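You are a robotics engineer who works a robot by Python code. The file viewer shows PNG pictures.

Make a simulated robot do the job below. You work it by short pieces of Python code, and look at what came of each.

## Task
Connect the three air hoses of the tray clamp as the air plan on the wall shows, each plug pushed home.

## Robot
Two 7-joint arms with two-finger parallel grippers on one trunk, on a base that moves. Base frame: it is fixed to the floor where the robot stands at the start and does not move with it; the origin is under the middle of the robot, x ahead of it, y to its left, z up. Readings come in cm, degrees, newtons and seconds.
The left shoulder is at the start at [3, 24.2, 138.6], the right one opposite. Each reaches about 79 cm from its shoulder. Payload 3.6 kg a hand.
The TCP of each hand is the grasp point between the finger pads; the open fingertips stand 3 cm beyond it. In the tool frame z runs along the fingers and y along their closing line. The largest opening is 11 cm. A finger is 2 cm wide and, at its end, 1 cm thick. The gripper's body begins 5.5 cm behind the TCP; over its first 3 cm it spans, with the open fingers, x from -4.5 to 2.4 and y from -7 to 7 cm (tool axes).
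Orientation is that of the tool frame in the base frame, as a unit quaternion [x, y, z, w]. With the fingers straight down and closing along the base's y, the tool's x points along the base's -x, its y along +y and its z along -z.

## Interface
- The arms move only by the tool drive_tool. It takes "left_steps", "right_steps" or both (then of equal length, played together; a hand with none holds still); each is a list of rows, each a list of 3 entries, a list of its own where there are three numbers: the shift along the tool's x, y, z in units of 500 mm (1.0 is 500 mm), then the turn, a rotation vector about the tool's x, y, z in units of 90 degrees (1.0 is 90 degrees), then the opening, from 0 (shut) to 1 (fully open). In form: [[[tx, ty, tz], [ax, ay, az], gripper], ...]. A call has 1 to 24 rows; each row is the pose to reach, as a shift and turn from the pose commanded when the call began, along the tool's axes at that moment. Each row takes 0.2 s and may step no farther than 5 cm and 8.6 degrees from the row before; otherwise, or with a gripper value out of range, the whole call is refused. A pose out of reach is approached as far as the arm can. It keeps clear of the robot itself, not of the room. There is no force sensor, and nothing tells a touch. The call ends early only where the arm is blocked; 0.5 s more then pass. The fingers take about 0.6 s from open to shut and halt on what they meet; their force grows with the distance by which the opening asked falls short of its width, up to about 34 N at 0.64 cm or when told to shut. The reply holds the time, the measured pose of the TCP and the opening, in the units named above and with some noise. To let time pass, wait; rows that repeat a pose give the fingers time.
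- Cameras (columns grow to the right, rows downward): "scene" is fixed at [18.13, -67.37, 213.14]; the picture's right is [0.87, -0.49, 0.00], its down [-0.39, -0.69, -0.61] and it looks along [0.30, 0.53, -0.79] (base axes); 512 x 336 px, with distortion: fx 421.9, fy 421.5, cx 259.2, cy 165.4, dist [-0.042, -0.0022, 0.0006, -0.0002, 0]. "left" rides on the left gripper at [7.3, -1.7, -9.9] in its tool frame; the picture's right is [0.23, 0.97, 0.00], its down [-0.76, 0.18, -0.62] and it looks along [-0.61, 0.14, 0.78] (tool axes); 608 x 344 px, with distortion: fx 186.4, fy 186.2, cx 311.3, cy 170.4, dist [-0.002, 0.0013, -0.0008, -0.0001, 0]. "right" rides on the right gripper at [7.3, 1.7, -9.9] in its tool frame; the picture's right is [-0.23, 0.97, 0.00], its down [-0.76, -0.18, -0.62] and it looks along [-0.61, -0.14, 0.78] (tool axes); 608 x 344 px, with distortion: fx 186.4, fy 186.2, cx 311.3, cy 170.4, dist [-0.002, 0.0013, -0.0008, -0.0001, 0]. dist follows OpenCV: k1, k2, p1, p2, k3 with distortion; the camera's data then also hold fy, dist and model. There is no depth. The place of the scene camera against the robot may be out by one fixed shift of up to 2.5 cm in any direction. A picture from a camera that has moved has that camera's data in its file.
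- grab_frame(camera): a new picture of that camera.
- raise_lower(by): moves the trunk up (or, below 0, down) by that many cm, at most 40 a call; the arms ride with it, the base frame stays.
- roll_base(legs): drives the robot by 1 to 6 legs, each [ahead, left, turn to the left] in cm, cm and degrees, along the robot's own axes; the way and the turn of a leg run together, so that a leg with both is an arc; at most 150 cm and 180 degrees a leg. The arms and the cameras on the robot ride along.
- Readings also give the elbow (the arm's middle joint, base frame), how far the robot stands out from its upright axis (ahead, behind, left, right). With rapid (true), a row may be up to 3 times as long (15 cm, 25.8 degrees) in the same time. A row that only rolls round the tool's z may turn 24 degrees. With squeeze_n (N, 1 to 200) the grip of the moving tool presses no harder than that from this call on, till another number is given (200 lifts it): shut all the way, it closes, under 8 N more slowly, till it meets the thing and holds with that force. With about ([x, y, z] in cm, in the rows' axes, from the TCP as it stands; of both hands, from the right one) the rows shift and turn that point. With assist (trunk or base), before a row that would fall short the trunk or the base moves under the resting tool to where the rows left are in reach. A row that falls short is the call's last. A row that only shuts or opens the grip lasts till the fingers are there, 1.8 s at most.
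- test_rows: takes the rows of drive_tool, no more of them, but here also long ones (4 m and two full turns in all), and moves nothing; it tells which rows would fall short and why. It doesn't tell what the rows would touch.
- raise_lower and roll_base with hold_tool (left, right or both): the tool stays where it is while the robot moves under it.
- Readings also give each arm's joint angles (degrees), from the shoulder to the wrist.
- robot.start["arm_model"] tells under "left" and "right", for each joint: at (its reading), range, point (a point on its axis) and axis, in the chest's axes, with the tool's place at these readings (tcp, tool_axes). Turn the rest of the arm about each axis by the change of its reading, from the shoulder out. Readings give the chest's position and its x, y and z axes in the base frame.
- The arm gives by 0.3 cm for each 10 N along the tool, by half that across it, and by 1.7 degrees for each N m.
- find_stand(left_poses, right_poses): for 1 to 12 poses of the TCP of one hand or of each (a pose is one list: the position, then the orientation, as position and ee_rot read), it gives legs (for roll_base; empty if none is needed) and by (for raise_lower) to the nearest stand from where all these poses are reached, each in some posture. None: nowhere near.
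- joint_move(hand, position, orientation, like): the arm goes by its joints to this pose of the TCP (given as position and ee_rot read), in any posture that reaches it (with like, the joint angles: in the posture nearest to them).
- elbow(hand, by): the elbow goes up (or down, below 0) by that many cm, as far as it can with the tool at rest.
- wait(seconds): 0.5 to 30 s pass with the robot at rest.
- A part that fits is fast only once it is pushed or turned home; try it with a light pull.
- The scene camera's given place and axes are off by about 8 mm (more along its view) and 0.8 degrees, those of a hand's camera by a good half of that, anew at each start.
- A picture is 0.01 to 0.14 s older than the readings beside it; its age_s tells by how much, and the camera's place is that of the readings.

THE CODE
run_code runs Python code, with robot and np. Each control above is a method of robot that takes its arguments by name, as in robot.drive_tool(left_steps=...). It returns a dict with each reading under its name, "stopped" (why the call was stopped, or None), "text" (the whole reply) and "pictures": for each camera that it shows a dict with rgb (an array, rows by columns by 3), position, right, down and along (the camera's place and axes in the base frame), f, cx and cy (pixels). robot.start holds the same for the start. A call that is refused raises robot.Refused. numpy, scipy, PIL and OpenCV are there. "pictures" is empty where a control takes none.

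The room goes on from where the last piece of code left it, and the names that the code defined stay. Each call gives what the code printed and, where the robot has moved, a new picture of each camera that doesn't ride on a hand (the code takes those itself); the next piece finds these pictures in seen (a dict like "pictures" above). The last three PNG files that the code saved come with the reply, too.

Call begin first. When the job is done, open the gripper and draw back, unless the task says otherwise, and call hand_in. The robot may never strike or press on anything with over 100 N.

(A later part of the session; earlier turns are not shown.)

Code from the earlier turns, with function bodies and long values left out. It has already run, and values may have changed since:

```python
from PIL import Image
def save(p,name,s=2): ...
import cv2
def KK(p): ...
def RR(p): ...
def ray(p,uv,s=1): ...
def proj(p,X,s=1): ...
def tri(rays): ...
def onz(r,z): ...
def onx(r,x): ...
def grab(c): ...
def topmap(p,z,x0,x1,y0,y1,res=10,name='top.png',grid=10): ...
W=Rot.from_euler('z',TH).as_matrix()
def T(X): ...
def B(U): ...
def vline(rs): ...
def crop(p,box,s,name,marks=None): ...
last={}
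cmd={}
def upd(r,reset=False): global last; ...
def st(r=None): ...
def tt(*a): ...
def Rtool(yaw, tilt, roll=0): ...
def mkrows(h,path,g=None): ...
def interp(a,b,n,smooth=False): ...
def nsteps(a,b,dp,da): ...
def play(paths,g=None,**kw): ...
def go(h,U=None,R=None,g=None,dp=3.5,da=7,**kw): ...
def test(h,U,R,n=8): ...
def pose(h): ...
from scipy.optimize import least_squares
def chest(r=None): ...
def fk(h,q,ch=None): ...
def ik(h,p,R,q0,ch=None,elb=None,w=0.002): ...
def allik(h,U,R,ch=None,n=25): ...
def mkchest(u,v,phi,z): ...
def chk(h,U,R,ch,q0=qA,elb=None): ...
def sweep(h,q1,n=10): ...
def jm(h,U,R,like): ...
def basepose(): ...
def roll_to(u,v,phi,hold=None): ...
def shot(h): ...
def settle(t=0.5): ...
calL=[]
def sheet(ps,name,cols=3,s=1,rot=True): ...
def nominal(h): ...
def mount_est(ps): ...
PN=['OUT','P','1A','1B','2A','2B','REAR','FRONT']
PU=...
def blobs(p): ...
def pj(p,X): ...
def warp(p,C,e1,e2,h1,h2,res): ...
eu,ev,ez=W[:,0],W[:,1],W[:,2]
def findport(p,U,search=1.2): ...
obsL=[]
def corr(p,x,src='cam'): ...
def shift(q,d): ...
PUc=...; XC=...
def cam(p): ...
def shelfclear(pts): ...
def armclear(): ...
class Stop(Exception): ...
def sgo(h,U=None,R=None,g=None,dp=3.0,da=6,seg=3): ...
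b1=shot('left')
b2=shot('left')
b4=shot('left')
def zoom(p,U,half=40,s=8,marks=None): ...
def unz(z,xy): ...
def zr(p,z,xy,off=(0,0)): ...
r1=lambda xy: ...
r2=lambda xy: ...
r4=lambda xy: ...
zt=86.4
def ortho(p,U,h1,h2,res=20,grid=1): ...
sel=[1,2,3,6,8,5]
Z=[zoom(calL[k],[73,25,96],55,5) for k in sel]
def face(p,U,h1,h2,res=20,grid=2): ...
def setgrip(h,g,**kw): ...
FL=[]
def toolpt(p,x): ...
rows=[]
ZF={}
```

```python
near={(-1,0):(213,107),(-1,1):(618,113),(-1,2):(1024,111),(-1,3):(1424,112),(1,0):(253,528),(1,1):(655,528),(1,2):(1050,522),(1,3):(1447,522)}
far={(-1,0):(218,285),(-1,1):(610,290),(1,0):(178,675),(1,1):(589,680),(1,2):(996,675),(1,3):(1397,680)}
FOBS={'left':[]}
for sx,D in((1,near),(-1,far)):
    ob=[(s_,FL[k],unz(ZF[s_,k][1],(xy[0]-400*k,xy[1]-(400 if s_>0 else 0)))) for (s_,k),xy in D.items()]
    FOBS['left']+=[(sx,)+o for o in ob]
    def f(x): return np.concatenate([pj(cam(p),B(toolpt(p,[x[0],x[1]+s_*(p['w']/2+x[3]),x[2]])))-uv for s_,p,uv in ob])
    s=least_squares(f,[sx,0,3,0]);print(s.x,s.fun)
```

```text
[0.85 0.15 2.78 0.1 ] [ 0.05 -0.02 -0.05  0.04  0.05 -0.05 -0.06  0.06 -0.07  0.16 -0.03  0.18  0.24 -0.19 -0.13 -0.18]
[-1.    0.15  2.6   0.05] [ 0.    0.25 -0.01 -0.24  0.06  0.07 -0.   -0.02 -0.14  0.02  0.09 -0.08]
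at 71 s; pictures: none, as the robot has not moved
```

```python
n=len(calL)
def ftool(p,xc,x):
    q=corr(p,xc); return pj(q,q['tool'][0]+q['tool'][1]@np.array(x,float))
def f(x):
    D=x[33:].reshape(-1,6);qs=[shift(corr(p,x[:6]),D[k]) for k,p in enumerate(calL)];P=x[6:30].reshape(-1,3)
    hw,tz,po=x[30:33]
    fo=[(ftool(p,x[:6],[sx*hw,s_*(p['w']/2+po),tz])-uv)/0.3 for sx,s_,p,uv in FOBS['left']]
    return np.concatenate([(pj(qs[k],B(P[PN.index(n)]))-uv)/0.08 for k,n,uv in obsL]+fo+[(D/np.array([.06,.06,.06,.08,.08,.08])).ravel(),x[:3]/0.4,x[3:6]/0.5,[(tz-3)/0.1]])
s=least_squares(f,np.r_[XC['left'],PUc.ravel(),1,3,0,np.zeros(6*n)])
cov=np.linalg.inv(s.jac.T@s.jac)
print(s.cost,s.x[:6],s.x[30:33],np.sqrt(np.diag(cov))[:9]);print(s.x[6:30].reshape(-1,3).T)
XC['left']=s.x[:6].copy(); PUc=s.x[6:30].reshape(-1,3).copy()
for n_,u in zip(PN,PUc): PU[n_]=u
Z=[(None,(259,-6,6)),(None,(302,-2,6)),(None,(279,-9,6))]
print('near tip',tt(r1((155,522)),r2((829,305)),r4((1535,105))))
print('far tip',tt(r1((402,568)),r2((1156,370)),r4((1496,385))))
print('near end',tt(r1((183,180)),r4((1797,168))))
print('far end',tt(r1((490,248)),r4((1736,430))))
Image.fromarray(np.vstack([face(calL[k],[71,8,89],10,4,60,1) for k in (5,7)])).save('b.png')
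```

```text
33.734380696618494 [ 0.64  0.33 -0.16  0.24 -0.62 -0.06] [0.98 2.93 0.1 ] [0.03 0.04 0.08 0.13 0.09 0.1  0.09 0.06 0.09]
[[71.04 71.05 71.05 71.05 71.05 71.04 71.04 71.04]
 [27.46 20.87 17.68 14.46 11.26  8.07  1.47 -9.5 ]
 [90.44 90.43 90.43 90.43 90.44 90.44 90.44 90.45]]
near tip (array([44.07,  6.54, 86.7 ]), [0.03, 0.05, 0.08])
far tip (array([48.  ,  6.78, 86.67]), [0.04, 0.05, 0.09])
near end (array([43.86, 10.98, 86.64]), [0.1, 0.1])
far end (array([47.73, 11.26, 86.82]), [0.15, 0.15])
at 71 s; pictures: b.png
```

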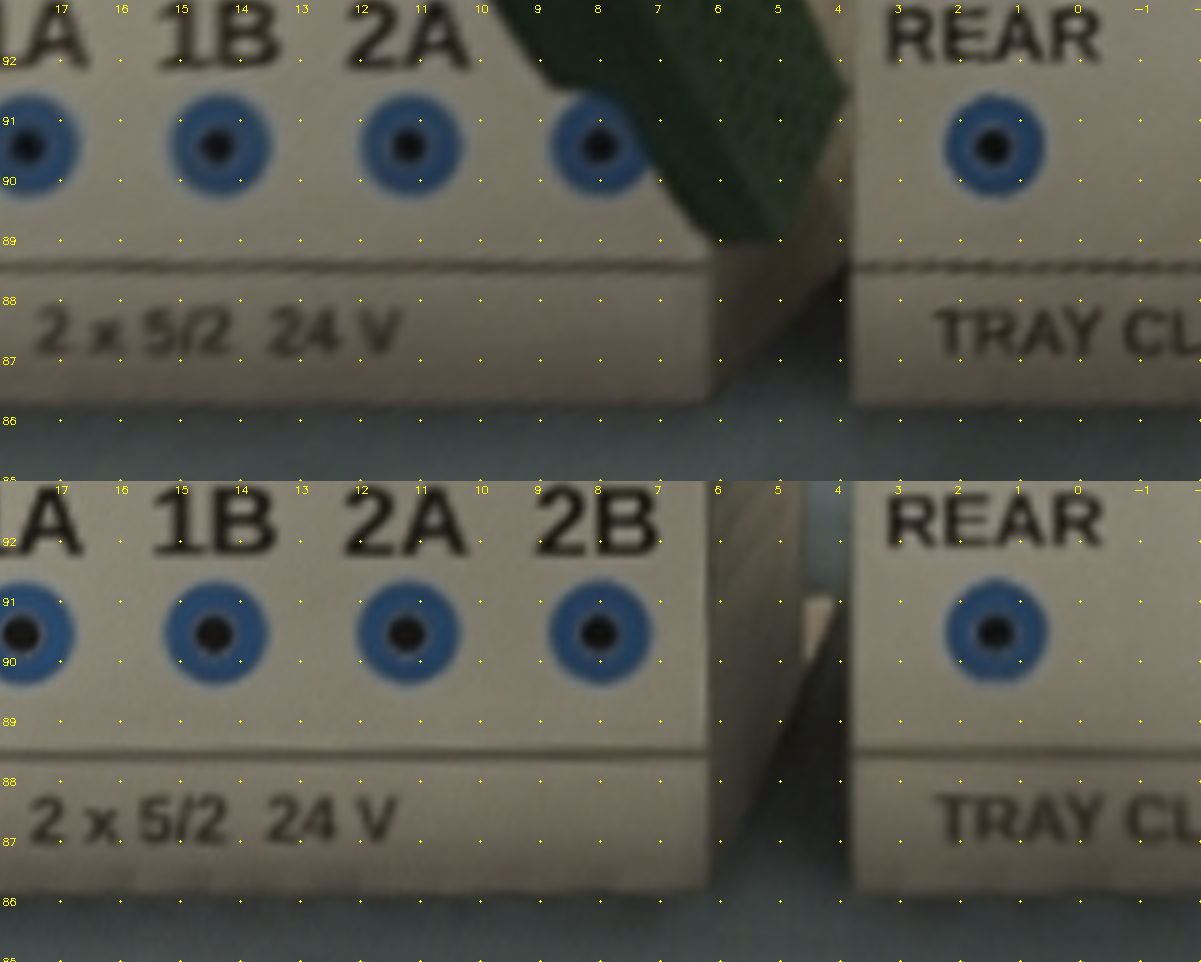

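```python
ZT=86.13; ZP=86.75
PROF=[(0.0,0.10,0.22,0.22),(0.22,0.22,0.87,0.22),(0.87,0.68,1.8,0.68),(1.8,0.62,3.55,0.62),(3.55,0.46,4.5,0.36)]
def plug_hulls(q,tip,ax):
    # tip, ax in table frame; ax points from body to tip
    ax=ax/np.linalg.norm(ax);e1=np.cross(ax,[0,0,1.]);e1/=np.linalg.norm(e1);e2=np.cross(ax,e1)
    a=np.linspace(0,2*np.pi,32,endpoint=False);ring=np.cos(a)[:,None]*e1+np.sin(a)[:,None]*e2
    out=[]
    for d0,ra,d1,rb in PROF:
        out.append(pj(q,B(np.vstack([tip-ax*d0+ring*ra,tip-ax*d1+ring*rb]))))
    return out
def view(q,U,half=40,s=8,plugs=(),marks=(),rings=(),rot=False,gain=1.0):
    c=pj(q,B(U)); x0=int(round(c[0]-half));y0=int(round(c[1]-half))
    a=np.array(Image.fromarray(np.clip(q['rgb']*float(gain),0,255).astype(np.uint8)).crop((x0,y0,x0+2*half,y0+2*half)).resize((2*half*s,2*half*s),Image.BICUBIC))
    tr=lambda uv:((uv-[x0,y0]+0.5)*s-0.5)
    for tip,ax in plugs:
        for h_ in plug_hulls(q,np.array(tip,float),np.array(ax,float)):
            cv2.polylines(a,[cv2.convexHull(np.round(tr(h_)*8).astype(np.int32))],True,(255,255,0),1,cv2.LINE_AA,3)
    for m in marks:
        uv=tr(pj(q,B(m)));cv2.drawMarker(a,(int(round(uv[0])),int(round(uv[1]))),(255,0,255),cv2.MARKER_CROSS,9,1)
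    for m in rings:
        t_=np.linspace(0,2*np.pi,32)
        for r_ in(0.3,0.85):
            uv=tr(pj(q,B(np.array(m)+r_*np.stack([0*t_,np.cos(t_),np.sin(t_)],1))));cv2.polylines(a,[np.round(uv*8).astype(np.int32)],True,(0,255,0),1,cv2.LINE_AA,3)
    return a,(x0,y0,s)
def put(name,*ims,cols=3):
    ims=[i[0] if isinstance(i,tuple) else i for i in ims]
    H=max(i.shape[0] for i in ims);Wd=max(i.shape[1] for i in ims)
    ims=[np.pad(i,((0,H-i.shape[0]),(0,Wd-i.shape[1]),(0,0))) for i in ims]
    cols=min(cols,len(ims))
    while len(ims)%cols: ims.append(ims[0]*0)
    Image.fromarray(np.vstack([np.hstack(ims[i:i+cols]) for i in range(0,len(ims),cols)])).save(name)
def dirv(yaw): return np.array([np.cos(np.radians(yaw)),np.sin(np.radians(yaw)),0])
TILT=18
def grasp_pose(tip,yaw,d=2.7,tilt=TILT,zt=2.72):
    R=Rtool(yaw,tilt); return np.array(tip)-d*dirv(yaw)-zt*T(R[:,2]),R
tipA=np.array([48.0,6.78,ZP]);yawA=-86.5
tipB=np.array([44.07,6.54,ZP]);yawB=-87.0
U,R=grasp_pose(tipA,yawA);print(U)
setgrip('left',0.26)
sgo('left',U+[0,0,2.2],R);settle();p=shot('left');st()
pl=[(tipA,dirv(yawA)),(tipB,dirv(yawB))]
put('a.png',view(cam(p),[47,9,ZP],50,7,pl),view(cam(p),[47,9,ZP],50,7),view(cam(b1),[46,9.5,ZP],50,7,pl),view(cam(b4),[46,9.5,ZP],50,7,pl),cols=2)
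```

```text
[47.78 10.31 89.34]
t 73.4 stopped None base [11.85, -14.43, 13.5] chest [14.32, -14.02, 128.69]
left T [47.85 10.23 91.55] z [ 0.02 -0.31 -0.95] x [-0.06  0.95 -0.31] w 2.89 elb [ 20.09  20.18 101.07] [13.7, 25.0, -4.6, 106.4, 96.5, -135.7, -17.8]
right T [ 51.99 -45.74 115.97] z [ 0.43 -0.   -0.9 ] x [-0.9   0.   -0.43] w 10.99 elb [ 28.46 -66.32 119.26] [56.4, 57.1, -34.3, 127.7, 113.5, -132.7, 100.5]
at 73 s; pictures: scene, a.png
```

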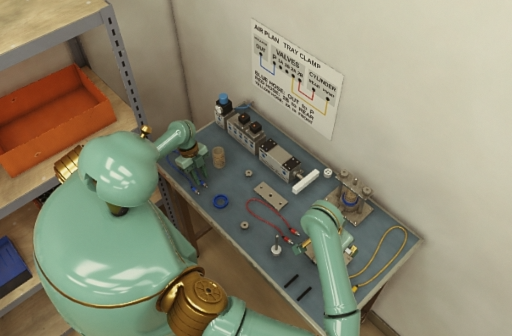

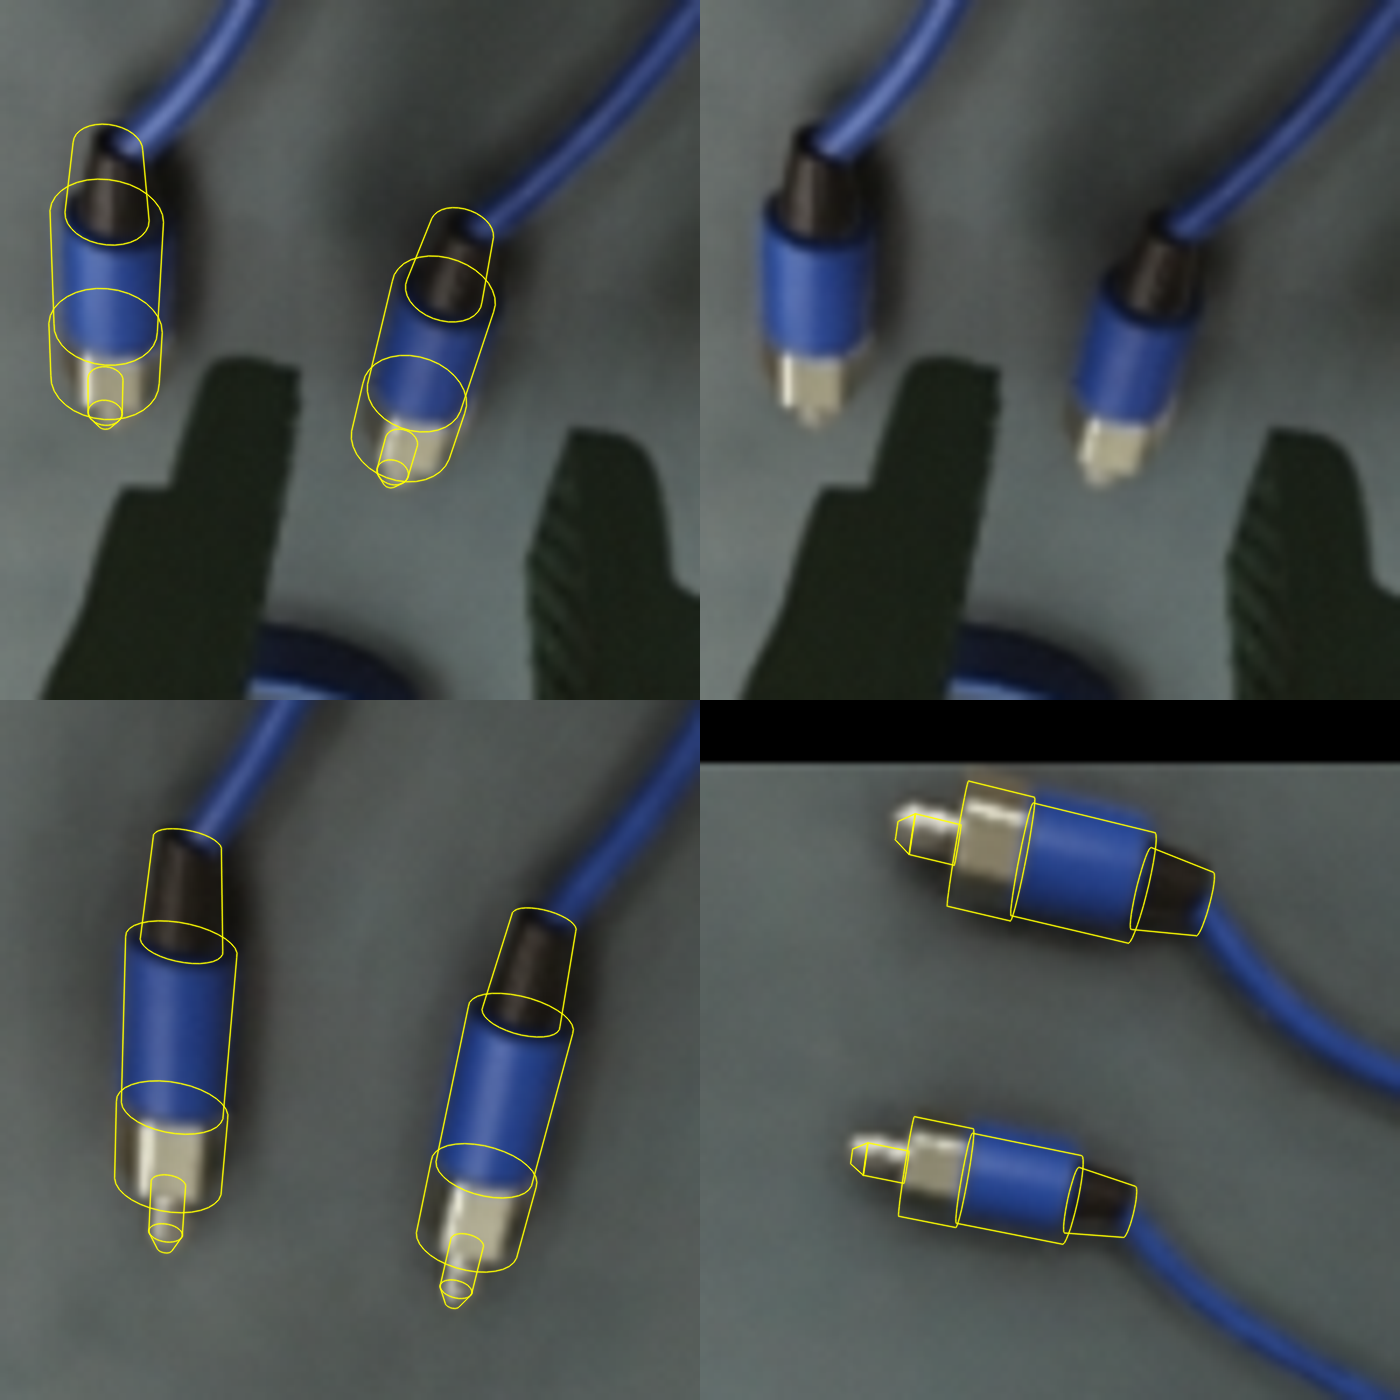

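```python
PROF=[(0.0,0.10,0.15,0.22),(0.15,0.22,0.9,0.22),(0.9,0.62,1.8,0.62),(1.8,0.6,3.5,0.6),(3.5,0.44,4.45,0.32)]
def toolT(q): return T(q['tool'][0]),W.T@q['tool'][1]
sgo('left',U+[0.03,0,0.03],R,dp=1.0);settle();g0=shot('left');st();print(toolT(cam(g0))[0])
w=setgrip('left',0.0,squeeze_n=200);settle();g1=shot('left');print(w,last['left_grip_width'],toolT(cam(g1))[0])
put('a.png',view(cam(g0),[48,9,ZP],35,10,pl),view(cam(g0),[48,9,ZP],35,10),view(cam(g1),[48,9,ZP],35,10,pl),view(cam(g1),[48,9,ZP],35,10),cols=2)
```

```text
t 74.9 stopped None base [11.85, -14.43, 13.5] chest [14.32, -14.02, 128.69]
left T [47.84 10.11 89.29] z [ 0.02 -0.31 -0.95] x [-0.06  0.95 -0.31] w 2.89 elb [ 19.53  18.94 100.38] [12.5, 22.5, -3.5, 103.6, 90.9, -132.3, -23.8]
right T [ 51.99 -45.74 115.97] z [ 0.43 -0.   -0.9 ] x [-0.9   0.   -0.43] w 10.99 elb [ 28.46 -66.32 119.26] [56.4, 57.1, -34.3, 127.7, 113.5, -132.7, 100.5]
[47.8  10.17 89.33]
1.24 1.24 [47.86 10.15 89.34]
at 76 s; pictures: scene, a.png
```

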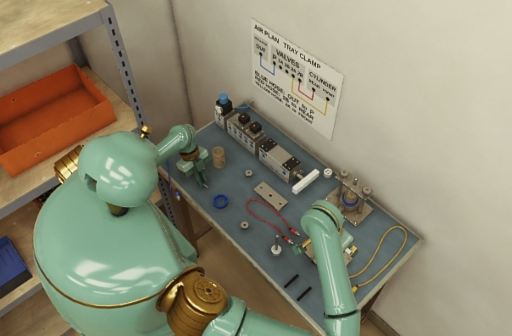

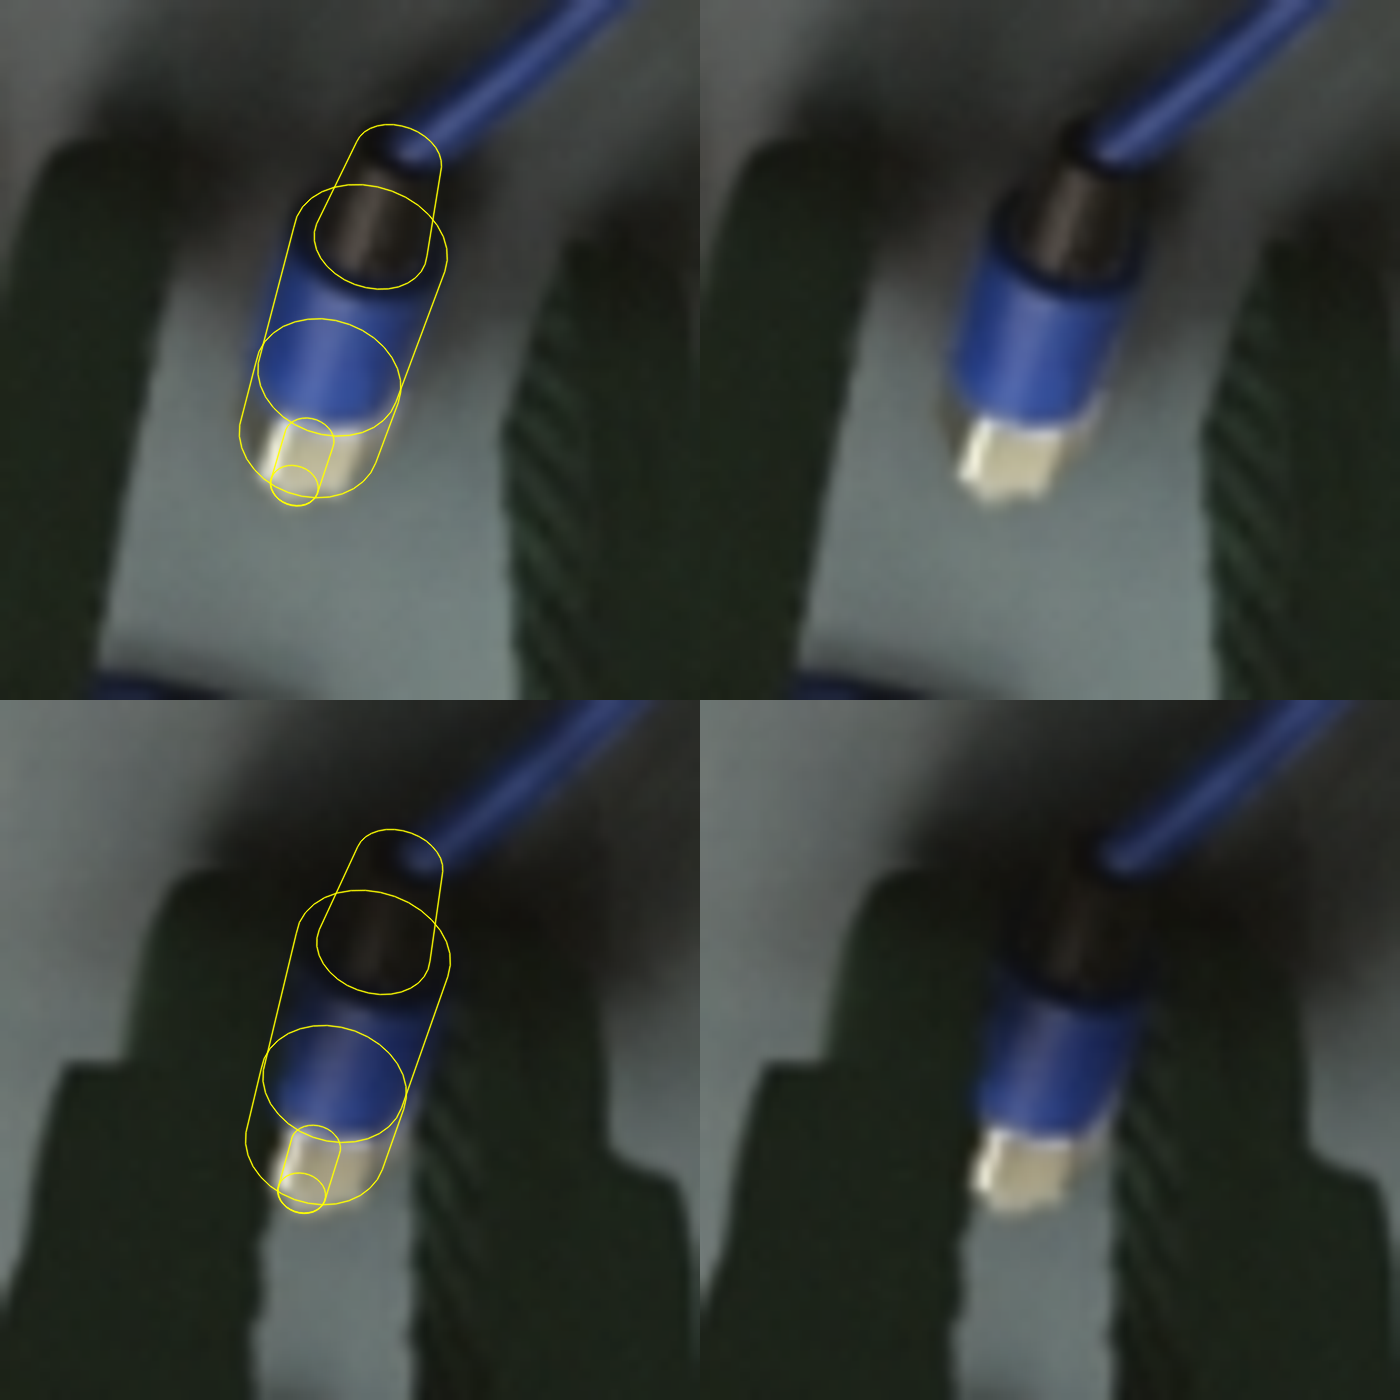

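```python
def inhand(q,tip,ax):
    p_,R_=toolT(q); return R_.T@(tip-p_),R_.T@ax
def held(q,ih):
    p_,R_=toolT(q); return p_+R_@ih[0],R_@ih[1]
ih=inhand(cam(g1),tipA,dirv(yawA));print(ih)
ih=(np.array([ih[0][0],0,ih[0][2]]),np.array([-np.cos(np.radians(TILT)),0,np.sin(np.radians(TILT))]))
sgo('left',T(cmd['left'][0])+[0,0,3],dp=1.5);settle();g2=shot('left')
sgo('left',[51,13,94],Rtool(-55,TILT),dp=2,da=5);settle();g3=shot('left');st()
def hv(p,ih,half=35,s=10,ov=True,**kw):
    q=cam(p);t_,a_=held(q,ih);return view(q,t_-2*a_,half,s,[(t_,a_)] if ov else [],**kw)
put('a.png',hv(g2,ih),hv(g3,ih),cols=2);save(g3,'left.png')
def scene(name='scene.png',box=(140,80,440,336),s=4): crop(grab('scene'),box,s,name)
scene()
```

```text
(array([-2.42, -0.05,  3.5 ]), array([-0.95,  0.01,  0.31]))
t 84.3 stopped None base [11.85, -14.43, 13.5] chest [14.32, -14.01, 128.7]
left T [51.02 12.87 93.92] z [ 0.18 -0.25 -0.95] x [-0.54  0.78 -0.31] w 1.24 elb [ 20.97  20.38 101.2 ] [15.5, 24.7, -0.6, 107.6, 88.6, -130.9, 5.4]
right T [ 52.   -45.73 115.97] z [ 0.43 -0.   -0.9 ] x [-0.9   0.   -0.43] w 10.99 elb [ 28.46 -66.32 119.26] [56.4, 57.1, -34.3, 127.7, 113.4, -132.6, 100.5]
at 85 s; pictures: scene, a.png, left.png, scene.png
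```

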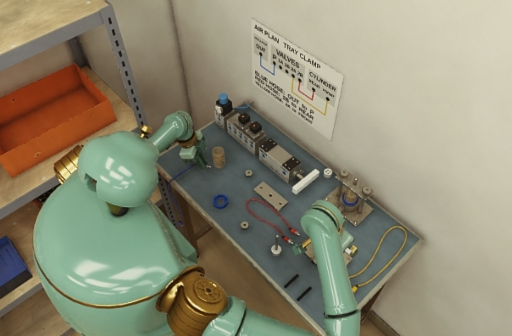

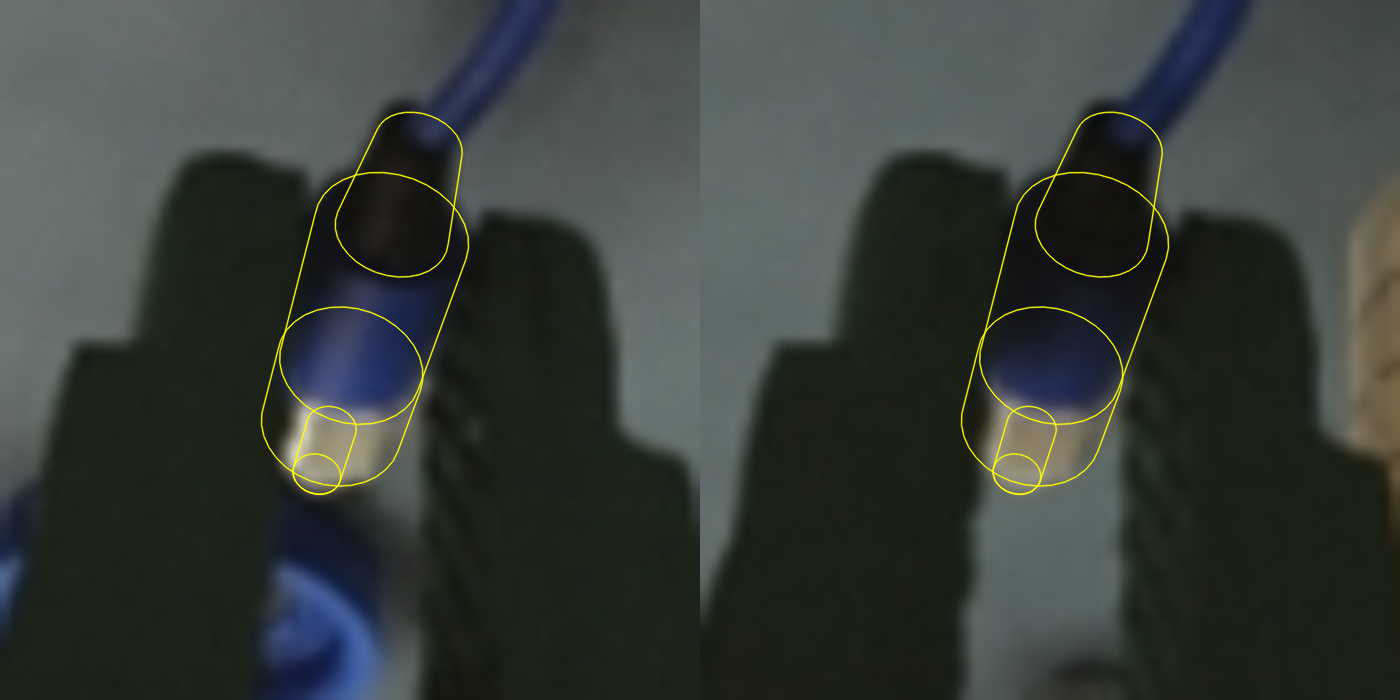

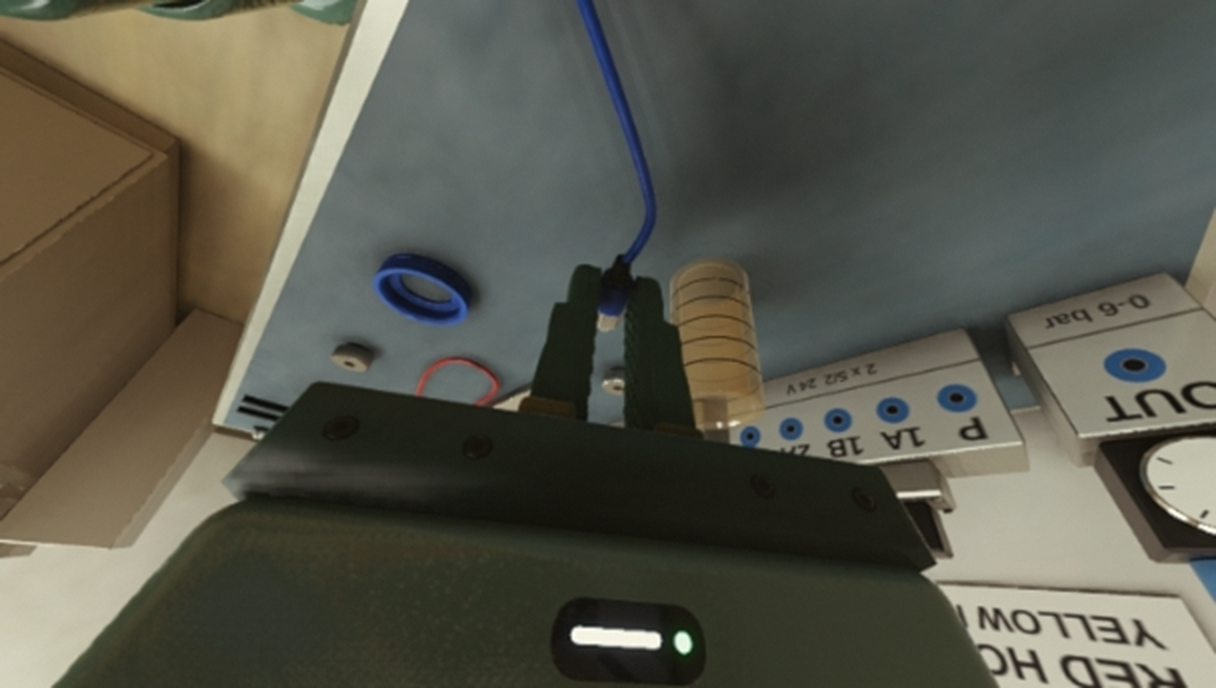

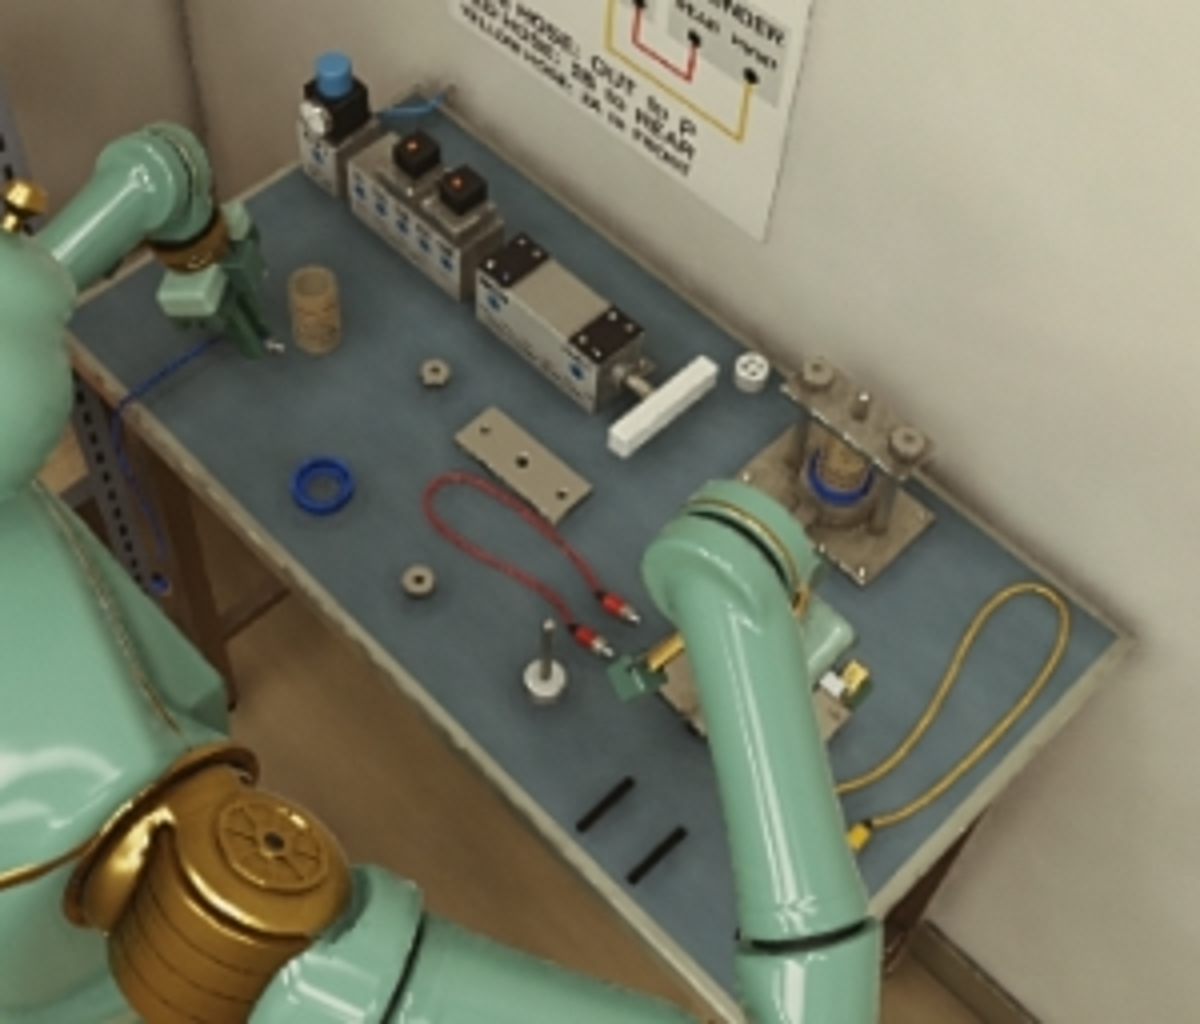

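```python
XC['right']=np.zeros(6)
calR=[]
poses=[([55,-30,112],Rtool(15,30)),([60,-14,105],Rtool(20,35)),([62,-12,101],Rtool(45,40)),([63,-12,99],Rtool(10,35)),([63,-8,98],Rtool(-10,40)),([60,-10,103],Rtool(30,45,25)),([60,-10,103],Rtool(20,45,-25))]
ch=chest();q=np.array(last['right_joint angles'])
for U,R in poses: q=chk('right',U,R,ch,q)
for U,R in [([45,-12,105],Rtool(80,45)),([35,-15,100],Rtool(80,45)),([40,-20,108],Rtool(70,45))]: q=chk('right',U,R,ch,q)
```

```text
right [55, -30, 112] err 0.0 [  57.   31.  -47.  122.   94. -132.   96.] elb [ 36. -55. 114.]
right [60, -14, 105] err 0.0 [  59.    9.  -62.   96.   62. -107.   81.] elb [ 39. -43. 112.]
right [62, -12, 101] err 0.0 [ 57.  12. -63.  88.  61. -77.  41.] elb [ 38. -45. 111.]
right [63, -12, 99] err 0.0 [ 54.  -0. -61.  79.  46. -99.  82.] elb [ 38. -38. 110.]
right [63, -8, 98] err 0.0 [  52.  -15.  -60.   62.   29. -103.  102.] elb [ 36. -30. 110.]
right [60, -10, 103] err 0.0 [ 47.   4. -56.  95.  42. -91.  85.] elb [ 35. -41. 107.]
right [60, -10, 103] err 0.0 [ 57.   6. -69.  94.  44. -94.  58.] elb [ 38. -41. 110.]
right [45, -12, 105] err 0.0 [ 50.  24. -63. 119.  80. -80.  21.] elb [ 35. -51. 109.]
right [35, -15, 100] err 0.0 [ 34.  32. -67. 136.  63. -78.  26.] elb [ 28. -55. 105.]
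right [40, -20, 108] err 0.4 [ 43.  38. -54. 141.  78. -88.  38.] elb [ 30. -58. 109.]
at 85 s; pictures: none, as the robot has not moved
```

```python
sgo('right',*poses[0])
for U,R in poses[1:]:
    sgo('right',U,R); settle(); calR.append(shot('right'))
FR=[]
sgo('right',[50,-14,108],Rtool(40,35))
for g in(1.0,0.7,0.4,0.12):
    setgrip('right',g); settle(); p=shot('right'); p['w']=last['right_grip_width']; FR.append(p)
st()
rows=[];ZF={}
for s_ in(-1,1):
    zs=[]
    for k,p in enumerate(FR):
        y=s_*p['w']/2
        z=zoom(p,toolpt(p,[0,y,2.5]),25,8,[toolpt(p,[a,y,3]) for a in(-1,1)]); zs.append(z[0]); ZF[s_,k]=z
    rows.append(np.hstack(zs))
Image.fromarray(np.vstack(rows)).save('a.png'); sheet(calR+[FR[-1]],'sheet.png')
```

```text
t 110.7 stopped None base [11.85, -14.43, 13.5] chest [14.29, -14.04, 128.71]
left T [51.03 12.87 93.91] z [ 0.18 -0.25 -0.95] x [-0.54  0.78 -0.31] w 1.24 elb [ 20.84  20.39 101.36] [15.4, 24.7, -0.6, 107.5, 88.5, -130.8, 5.3]
right T [ 49.87 -14.21 108.19] z [ 0.44  0.37 -0.82] x [-0.63 -0.53 -0.57] w 1.33 elb [ 36.99 -45.87 109.43] [53.0, 13.6, -58.6, 119.5, 75.1, -118.3, 76.9]
at 111 s; pictures: scene, a.png, sheet.png
```

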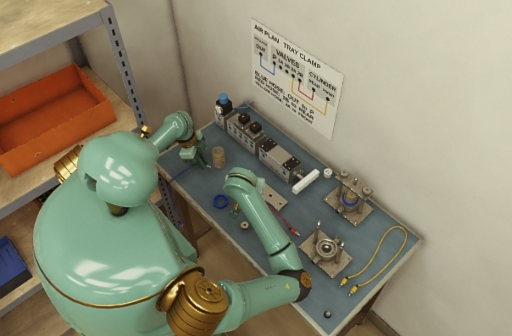

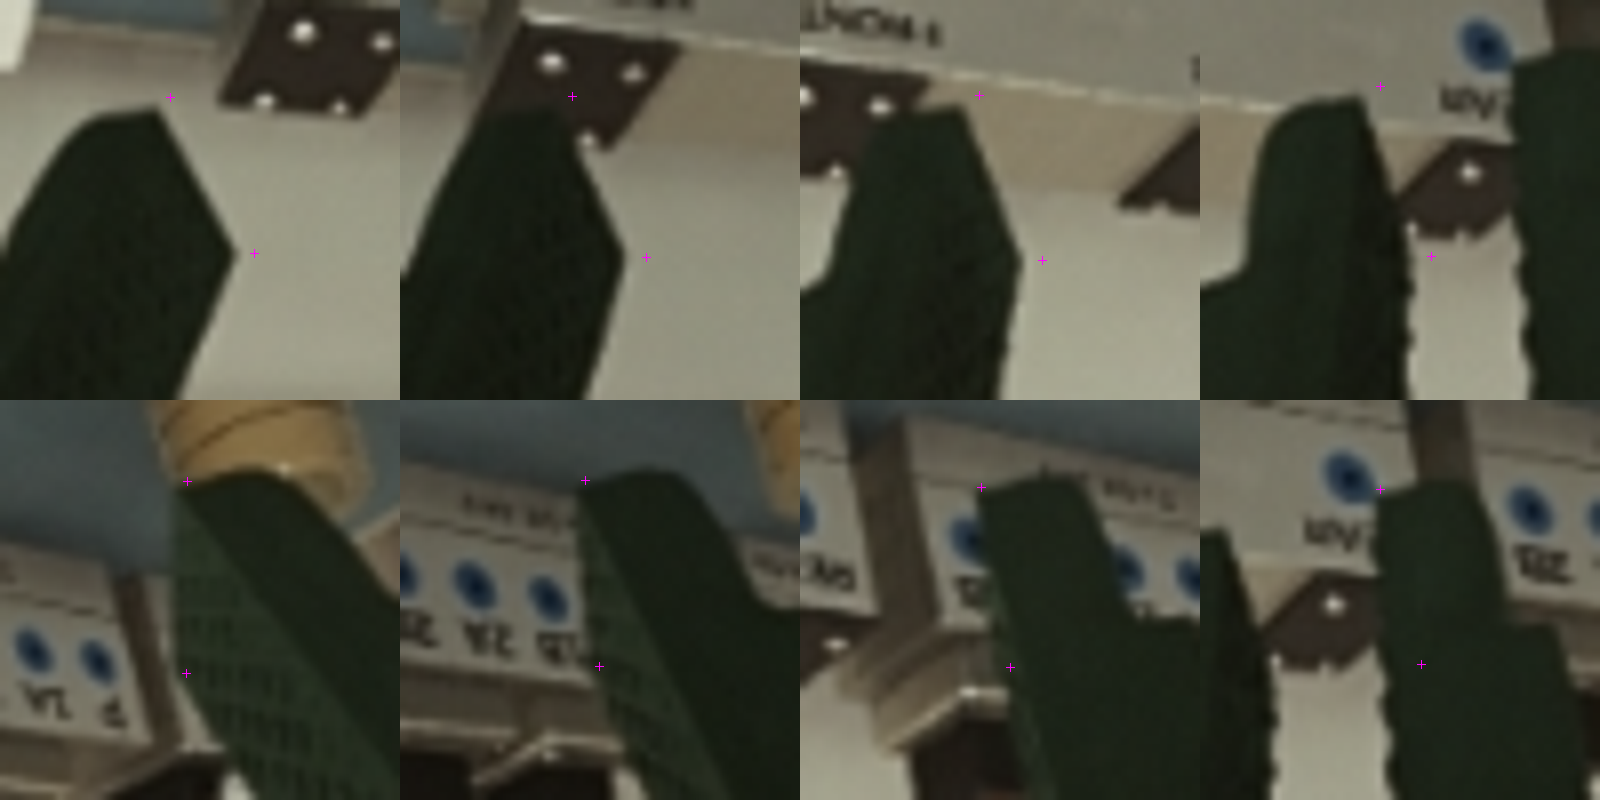

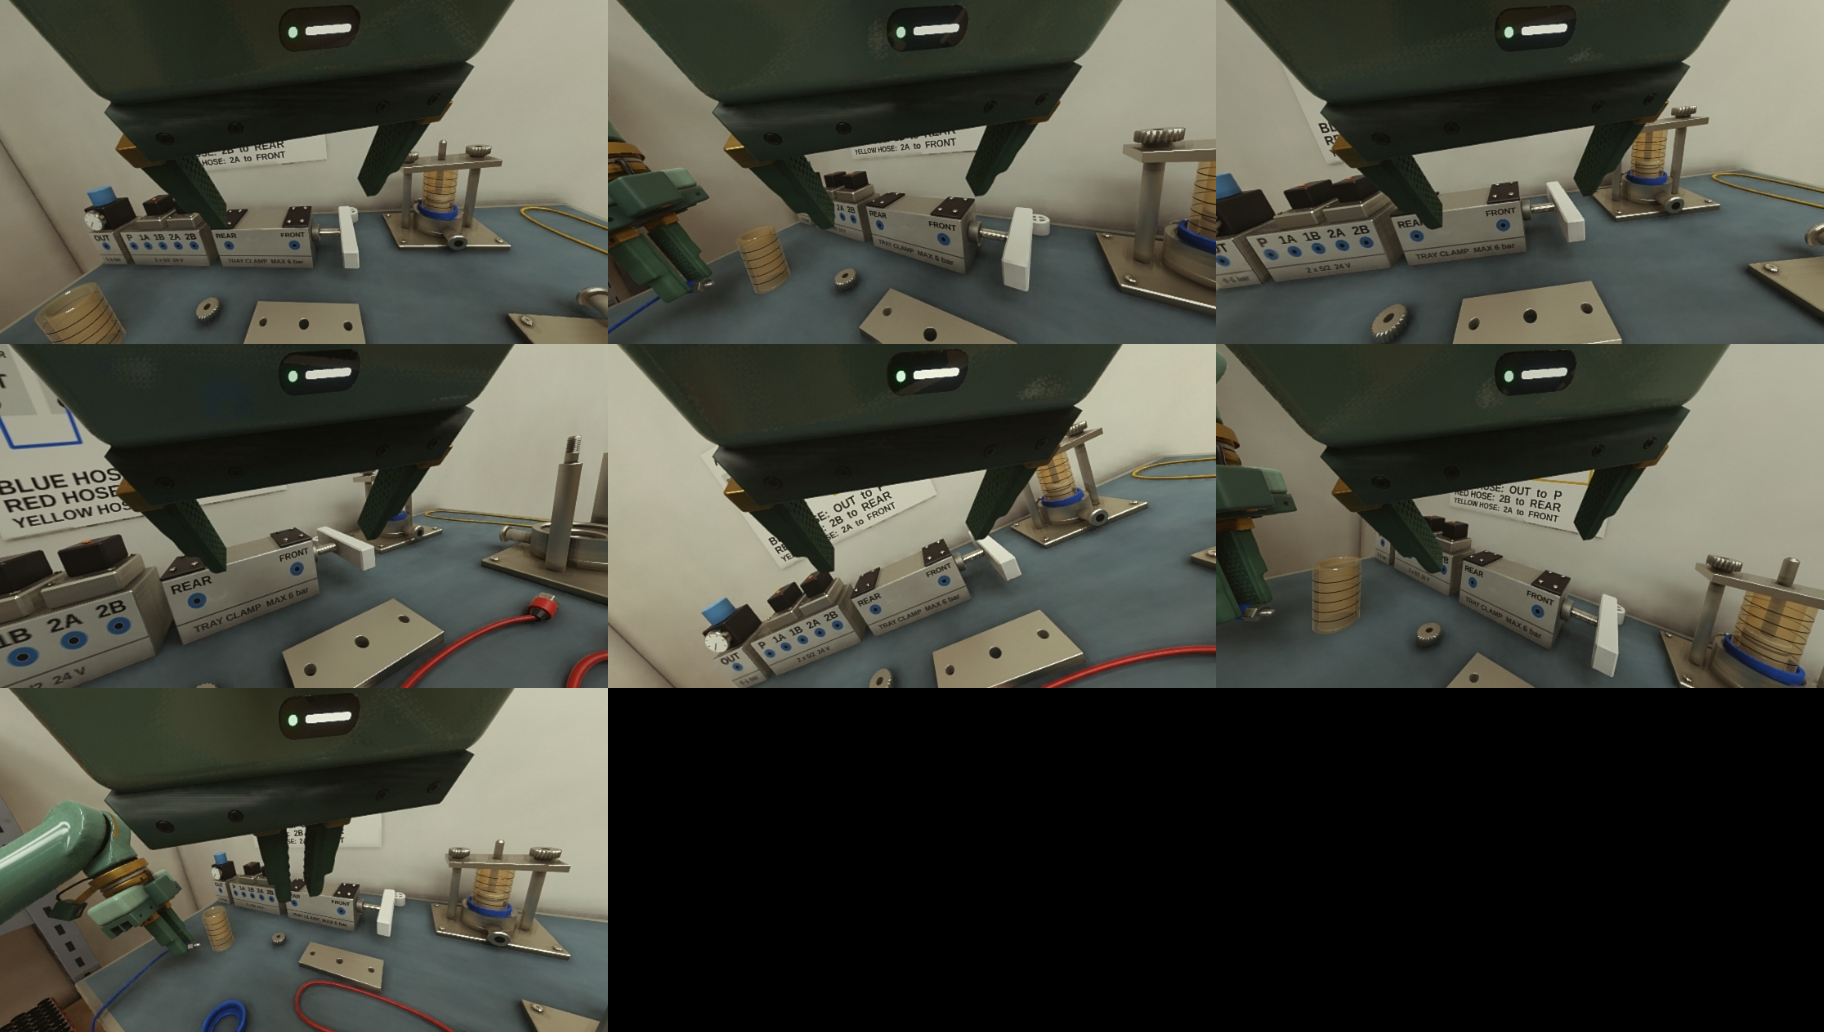

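```python
near={(-1,0):(158,108),(-1,2):(961,104),(-1,3):(1360,96),(1,0):(176,490),(1,1):(578,488),(1,2):(977,490),(1,3):(1379,497)}
far={(-1,0):(236,255),(-1,1):(626,258),(-1,2):(1023,262),(1,0):(174,675)}
FOBS['right']=[(sx,s_,FR[k],unz(ZF[s_,k][1],(xy[0]-400*k,xy[1]-(400 if s_>0 else 0)))) for sx,D in((1,near),(-1,far)) for (s_,k),xy in D.items()]
obsR=[]
for k,p in enumerate(calR):
    row=[]
    for n_ in PN:
        f_=findport(cam(p),PU[n_]); row.append('%.2f'%(f_[1] if f_ else 0))
        if f_ and f_[1]>0.83: obsR.append((k,n_,f_[0]))
    print(k,row)
def f(x):
    D=x[6:].reshape(-1,6);qs=[shift(corr(p,x[:6]),D[k]) for k,p in enumerate(calR)]
    fo=[(ftool(p,x[:6],[sx*0.98,s_*(p['w']/2+0.1),2.93])-uv)/0.3 for sx,s_,p,uv in FOBS['right']]
    return np.concatenate([(pj(qs[k],B(PU[n]))-uv)/0.1 for k,n,uv in obsR]+fo+[(D/np.array([.06,.06,.06,.08,.08,.08])).ravel(),x[:3]/0.4,x[3:6]/0.5])
s=least_squares(f,np.zeros(6+6*len(calR)));print(s.cost,s.x[:6]);print(s.x[6:].reshape(-1,6))
XC['right']=s.x[:6].copy()
sgo('right',[42,-10,102],Rtool(85,35));settle();p=shot('right');st()
def show(p,name,s=2):
    Image.fromarray(p['rgb'][::-1,::-1]).resize((608*s,344*s),Image.LANCZOS).save(name)
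show(p,'right.png')
```

```text
0 ['0.00', '0.86', '0.87', '0.87', '0.86', '0.87', '0.88', '0.89']
1 ['0.00', '0.41', '0.30', '0.00', '0.84', '0.85', '0.87', '0.90']
2 ['0.00', '0.00', '0.90', '0.90', '0.90', '0.90', '0.90', '0.90']
3 ['0.00', '0.00', '0.00', '0.90', '0.92', '0.92', '0.91', '0.89']
4 ['0.00', '0.89', '0.88', '0.89', '0.89', '0.89', '0.89', '0.90']
5 ['0.00', '0.00', '0.32', '0.00', '0.33', '0.61', '0.88', '0.90']
30.914658358329127 [ 0.1  -0.02 -0.24 -0.65  0.07 -0.14]
[[ 0.01  0.07 -0.14 -0.02  0.09 -0.06]
 [-0.07  0.08 -0.    0.1   0.03  0.05]
 [-0.08  0.03 -0.04 -0.    0.05 -0.02]
 [-0.01 -0.07 -0.02  0.01  0.01  0.07]
 [-0.06  0.04 -0.04  0.05  0.06 -0.  ]
 [ 0.01  0.06  0.07  0.03 -0.06  0.06]]
t 113.2 stopped None base [11.85, -14.43, 13.5] chest [14.29, -14.04, 128.71]
left T [51.03 12.87 93.91] z [ 0.18 -0.25 -0.95] x [-0.54  0.78 -0.31] w 1.24 elb [ 20.84  20.39 101.36] [15.4, 24.7, -0.6, 107.5, 88.5, -130.8, 5.3]
right T [ 41.88 -10.02 102.14] z [ 0.05  0.57 -0.82] x [-0.07 -0.81 -0.58] w 1.33 elb [ 34.3  -47.04 106.45] [46.0, 15.6, -62.3, 117.1, 82.4, -97.6, 25.1]
at 113 s; pictures: scene, right.png
```

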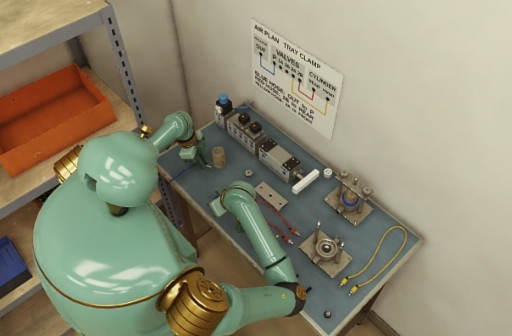

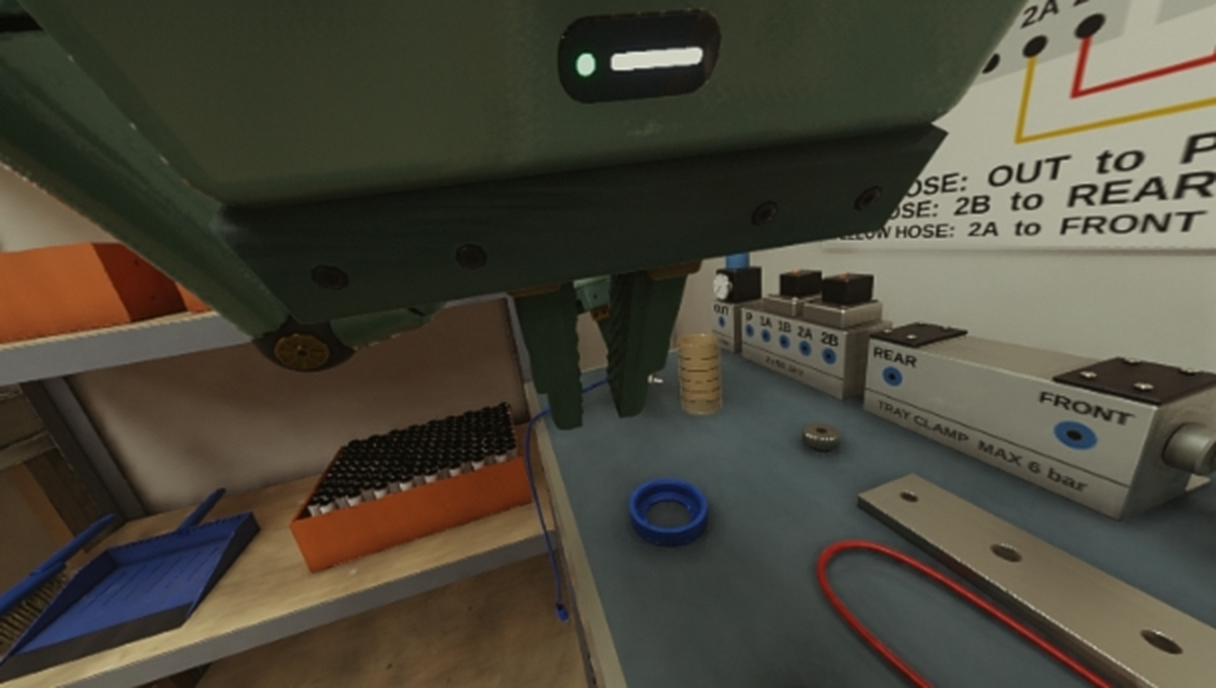

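```python
sgo('right',[42,-30,112],Rtool(70,50),g=1.0)
sgo('left',[47,15,100],Rtool(-30,TILT),dp=1.5,da=4)
upd(robot.raise_lower(by=12),True); st()
ch=chest();q=np.array(last['left_joint angles'])
for U,R in [([46,14,125],Rtool(-10,45)),([46,12,138],Rtool(0,65)),([56,2,140],Rtool(0,65))]: q=chk('left',U,R,ch,q)
sgo('left',[46,14,125],Rtool(-10,45),dp=1.5,da=4); st()
settle(); show(shot('right'),'right.png')
```

```text
t 120.4 stopped None base [11.85, -14.43, 13.5] chest [12.6, -14.33, 140.66]
left T [ 47.08  14.88 111.96] z [ 0.27 -0.16 -0.95] x [-0.82  0.48 -0.31] w 1.24 elb [ 18.74  35.21 128.84] [26.7, 66.6, -35.6, 121.4, 91.0, -91.2, 39.5]
right T [ 42.06 -30.04 124.  ] z [ 0.26  0.72 -0.64] x [-0.22 -0.6  -0.77] w 10.95 elb [ 22.64 -68.45 130.53] [42.4, 64.5, -45.7, 139.0, 97.7, -62.0, 10.8]
left [46, 14, 125] err 1.6 [  7.  62.   1. 141.  81. -95.  64.] elb [ 15.  35. 127.]
left [46, 12, 138] err 5.7 [  42.   50.   -7.  141.   89. -125.   85.] elb [ 26.  31. 127.]
left [56, 2, 140] err 0.0 [  55.   27.  -31.  133.   70. -137.   95.] elb [ 35.  20. 126.]
elbow down [ 16.3   36.14 129.3 ] 0.0
t 122.9 stopped None base [11.85, -14.43, 13.5] chest [12.55, -14.37, 140.83]
left T [ 46.62  14.63 116.29] z [ 0.42 -0.16 -0.89] x [-0.82  0.37 -0.45] w 1.24 elb [ 16.3   36.14 129.3 ] [16.0, 67.7, -20.6, 129.9, 86.4, -90.1, 47.9]
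right T [ 42.03 -30.05 124.14] z [ 0.26  0.73 -0.64] x [-0.22 -0.6  -0.77] w 10.95 elb [ 22.68 -68.3  130.3 ] [42.0, 64.4, -45.8, 138.9, 97.3, -61.7, 10.4]
Traceback (most recent call last):
  File "code33", line 7, in <module>
    sgo('left',[46,14,125],Rtool(-10,45),dp=1.5,da=4); st()
    ~~~^^^^^^^^^^^^^^^^^^^^^^^^^^^^^^^^^^^^^^^^^^^^^^
  File "code19", line 25, in sgo
    if armclear()<6.5: st(); raise Stop('near shelf')
                             ^^^^^^^^^^^^^^^^^^^^^^^^
Stop: near shelf
at 123 s; pictures: scene
```

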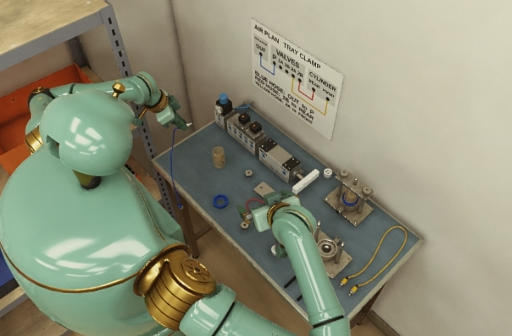

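```python
r=upd(robot.elbow(hand='left',by=-9)); print(r['text'][:200]); st(); print(armclear())
```

```text
t: 124.1
left_position: [41.96, 24.98, 116.3]
left_ee_rot: [0.089, 0.969, -0.012, 0.23]
left_grip_width: 1.23
left_joint angles: [8.5, 49.2, -3.3, 129.9, 90.5, -113.3, 47.3]
left_elbow: [8.36, 33.48, 
t 124.1 stopped None base [11.85, -14.43, 13.5] chest [12.6, -14.55, 140.77]
left T [ 46.59  14.62 116.3 ] z [ 0.42 -0.16 -0.89] x [-0.82  0.37 -0.45] w 1.23 elb [ 15.86  30.64 120.83] [8.5, 49.2, -3.3, 129.9, 90.5, -113.3, 47.3]
right T [ 42.02 -30.08 124.15] z [ 0.26  0.73 -0.64] x [-0.22 -0.6  -0.77] w 10.95 elb [ 22.68 -68.3  130.3 ] [42.1, 64.5, -45.7, 138.9, 97.4, -61.8, 10.6]
3.9512743859214154
at 124 s; pictures: scene
```

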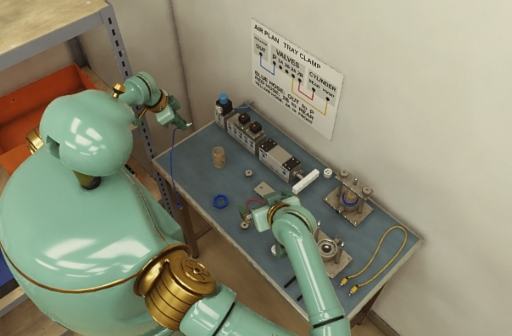

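```python
r=upd(robot.elbow(hand='left',by=-5)); print(T(last['left_elbow']),armclear(),last['left_joint angles'])
sgo('left',[52,11,119],Rtool(-10,45),dp=1.5,da=4); print(T(last['left_elbow']),armclear(),last['left_joint angles'])
sgo('left',[55,9,128],Rtool(-5,60),dp=1.5,da=4); st()
sgo('right',[42,-22,108],Rtool(70,60))
settle(1); show(shot('right'),'right.png')
```

```text
[ 16.53  25.23 115.94] 9.553292478030226 [8.8, 34.6, 4.7, 129.9, 93.9, -131.8, 48.0]
[ 18.76  17.14 111.79] 17.410175173084088 [11.3, 18.3, 3.4, 132.0, 63.8, -117.5, 42.7]
t 130.8 stopped None base [11.85, -14.43, 13.5] chest [12.53, -14.46, 140.71]
left T [ 54.98   8.9  127.89] z [ 0.86 -0.07 -0.5 ] x [-0.5   0.04 -0.87] w 1.23 elb [ 23.4   14.99 113.19] [21.2, 14.4, -0.5, 135.5, 53.1, -115.0, 46.4]
right T [ 42.01 -30.05 124.15] z [ 0.26  0.73 -0.64] x [-0.22 -0.6  -0.77] w 10.95 elb [ 22.55 -68.2  130.32] [42.3, 64.5, -45.7, 139.0, 97.6, -61.9, 10.7]
at 134 s; pictures: scene, right.png
```

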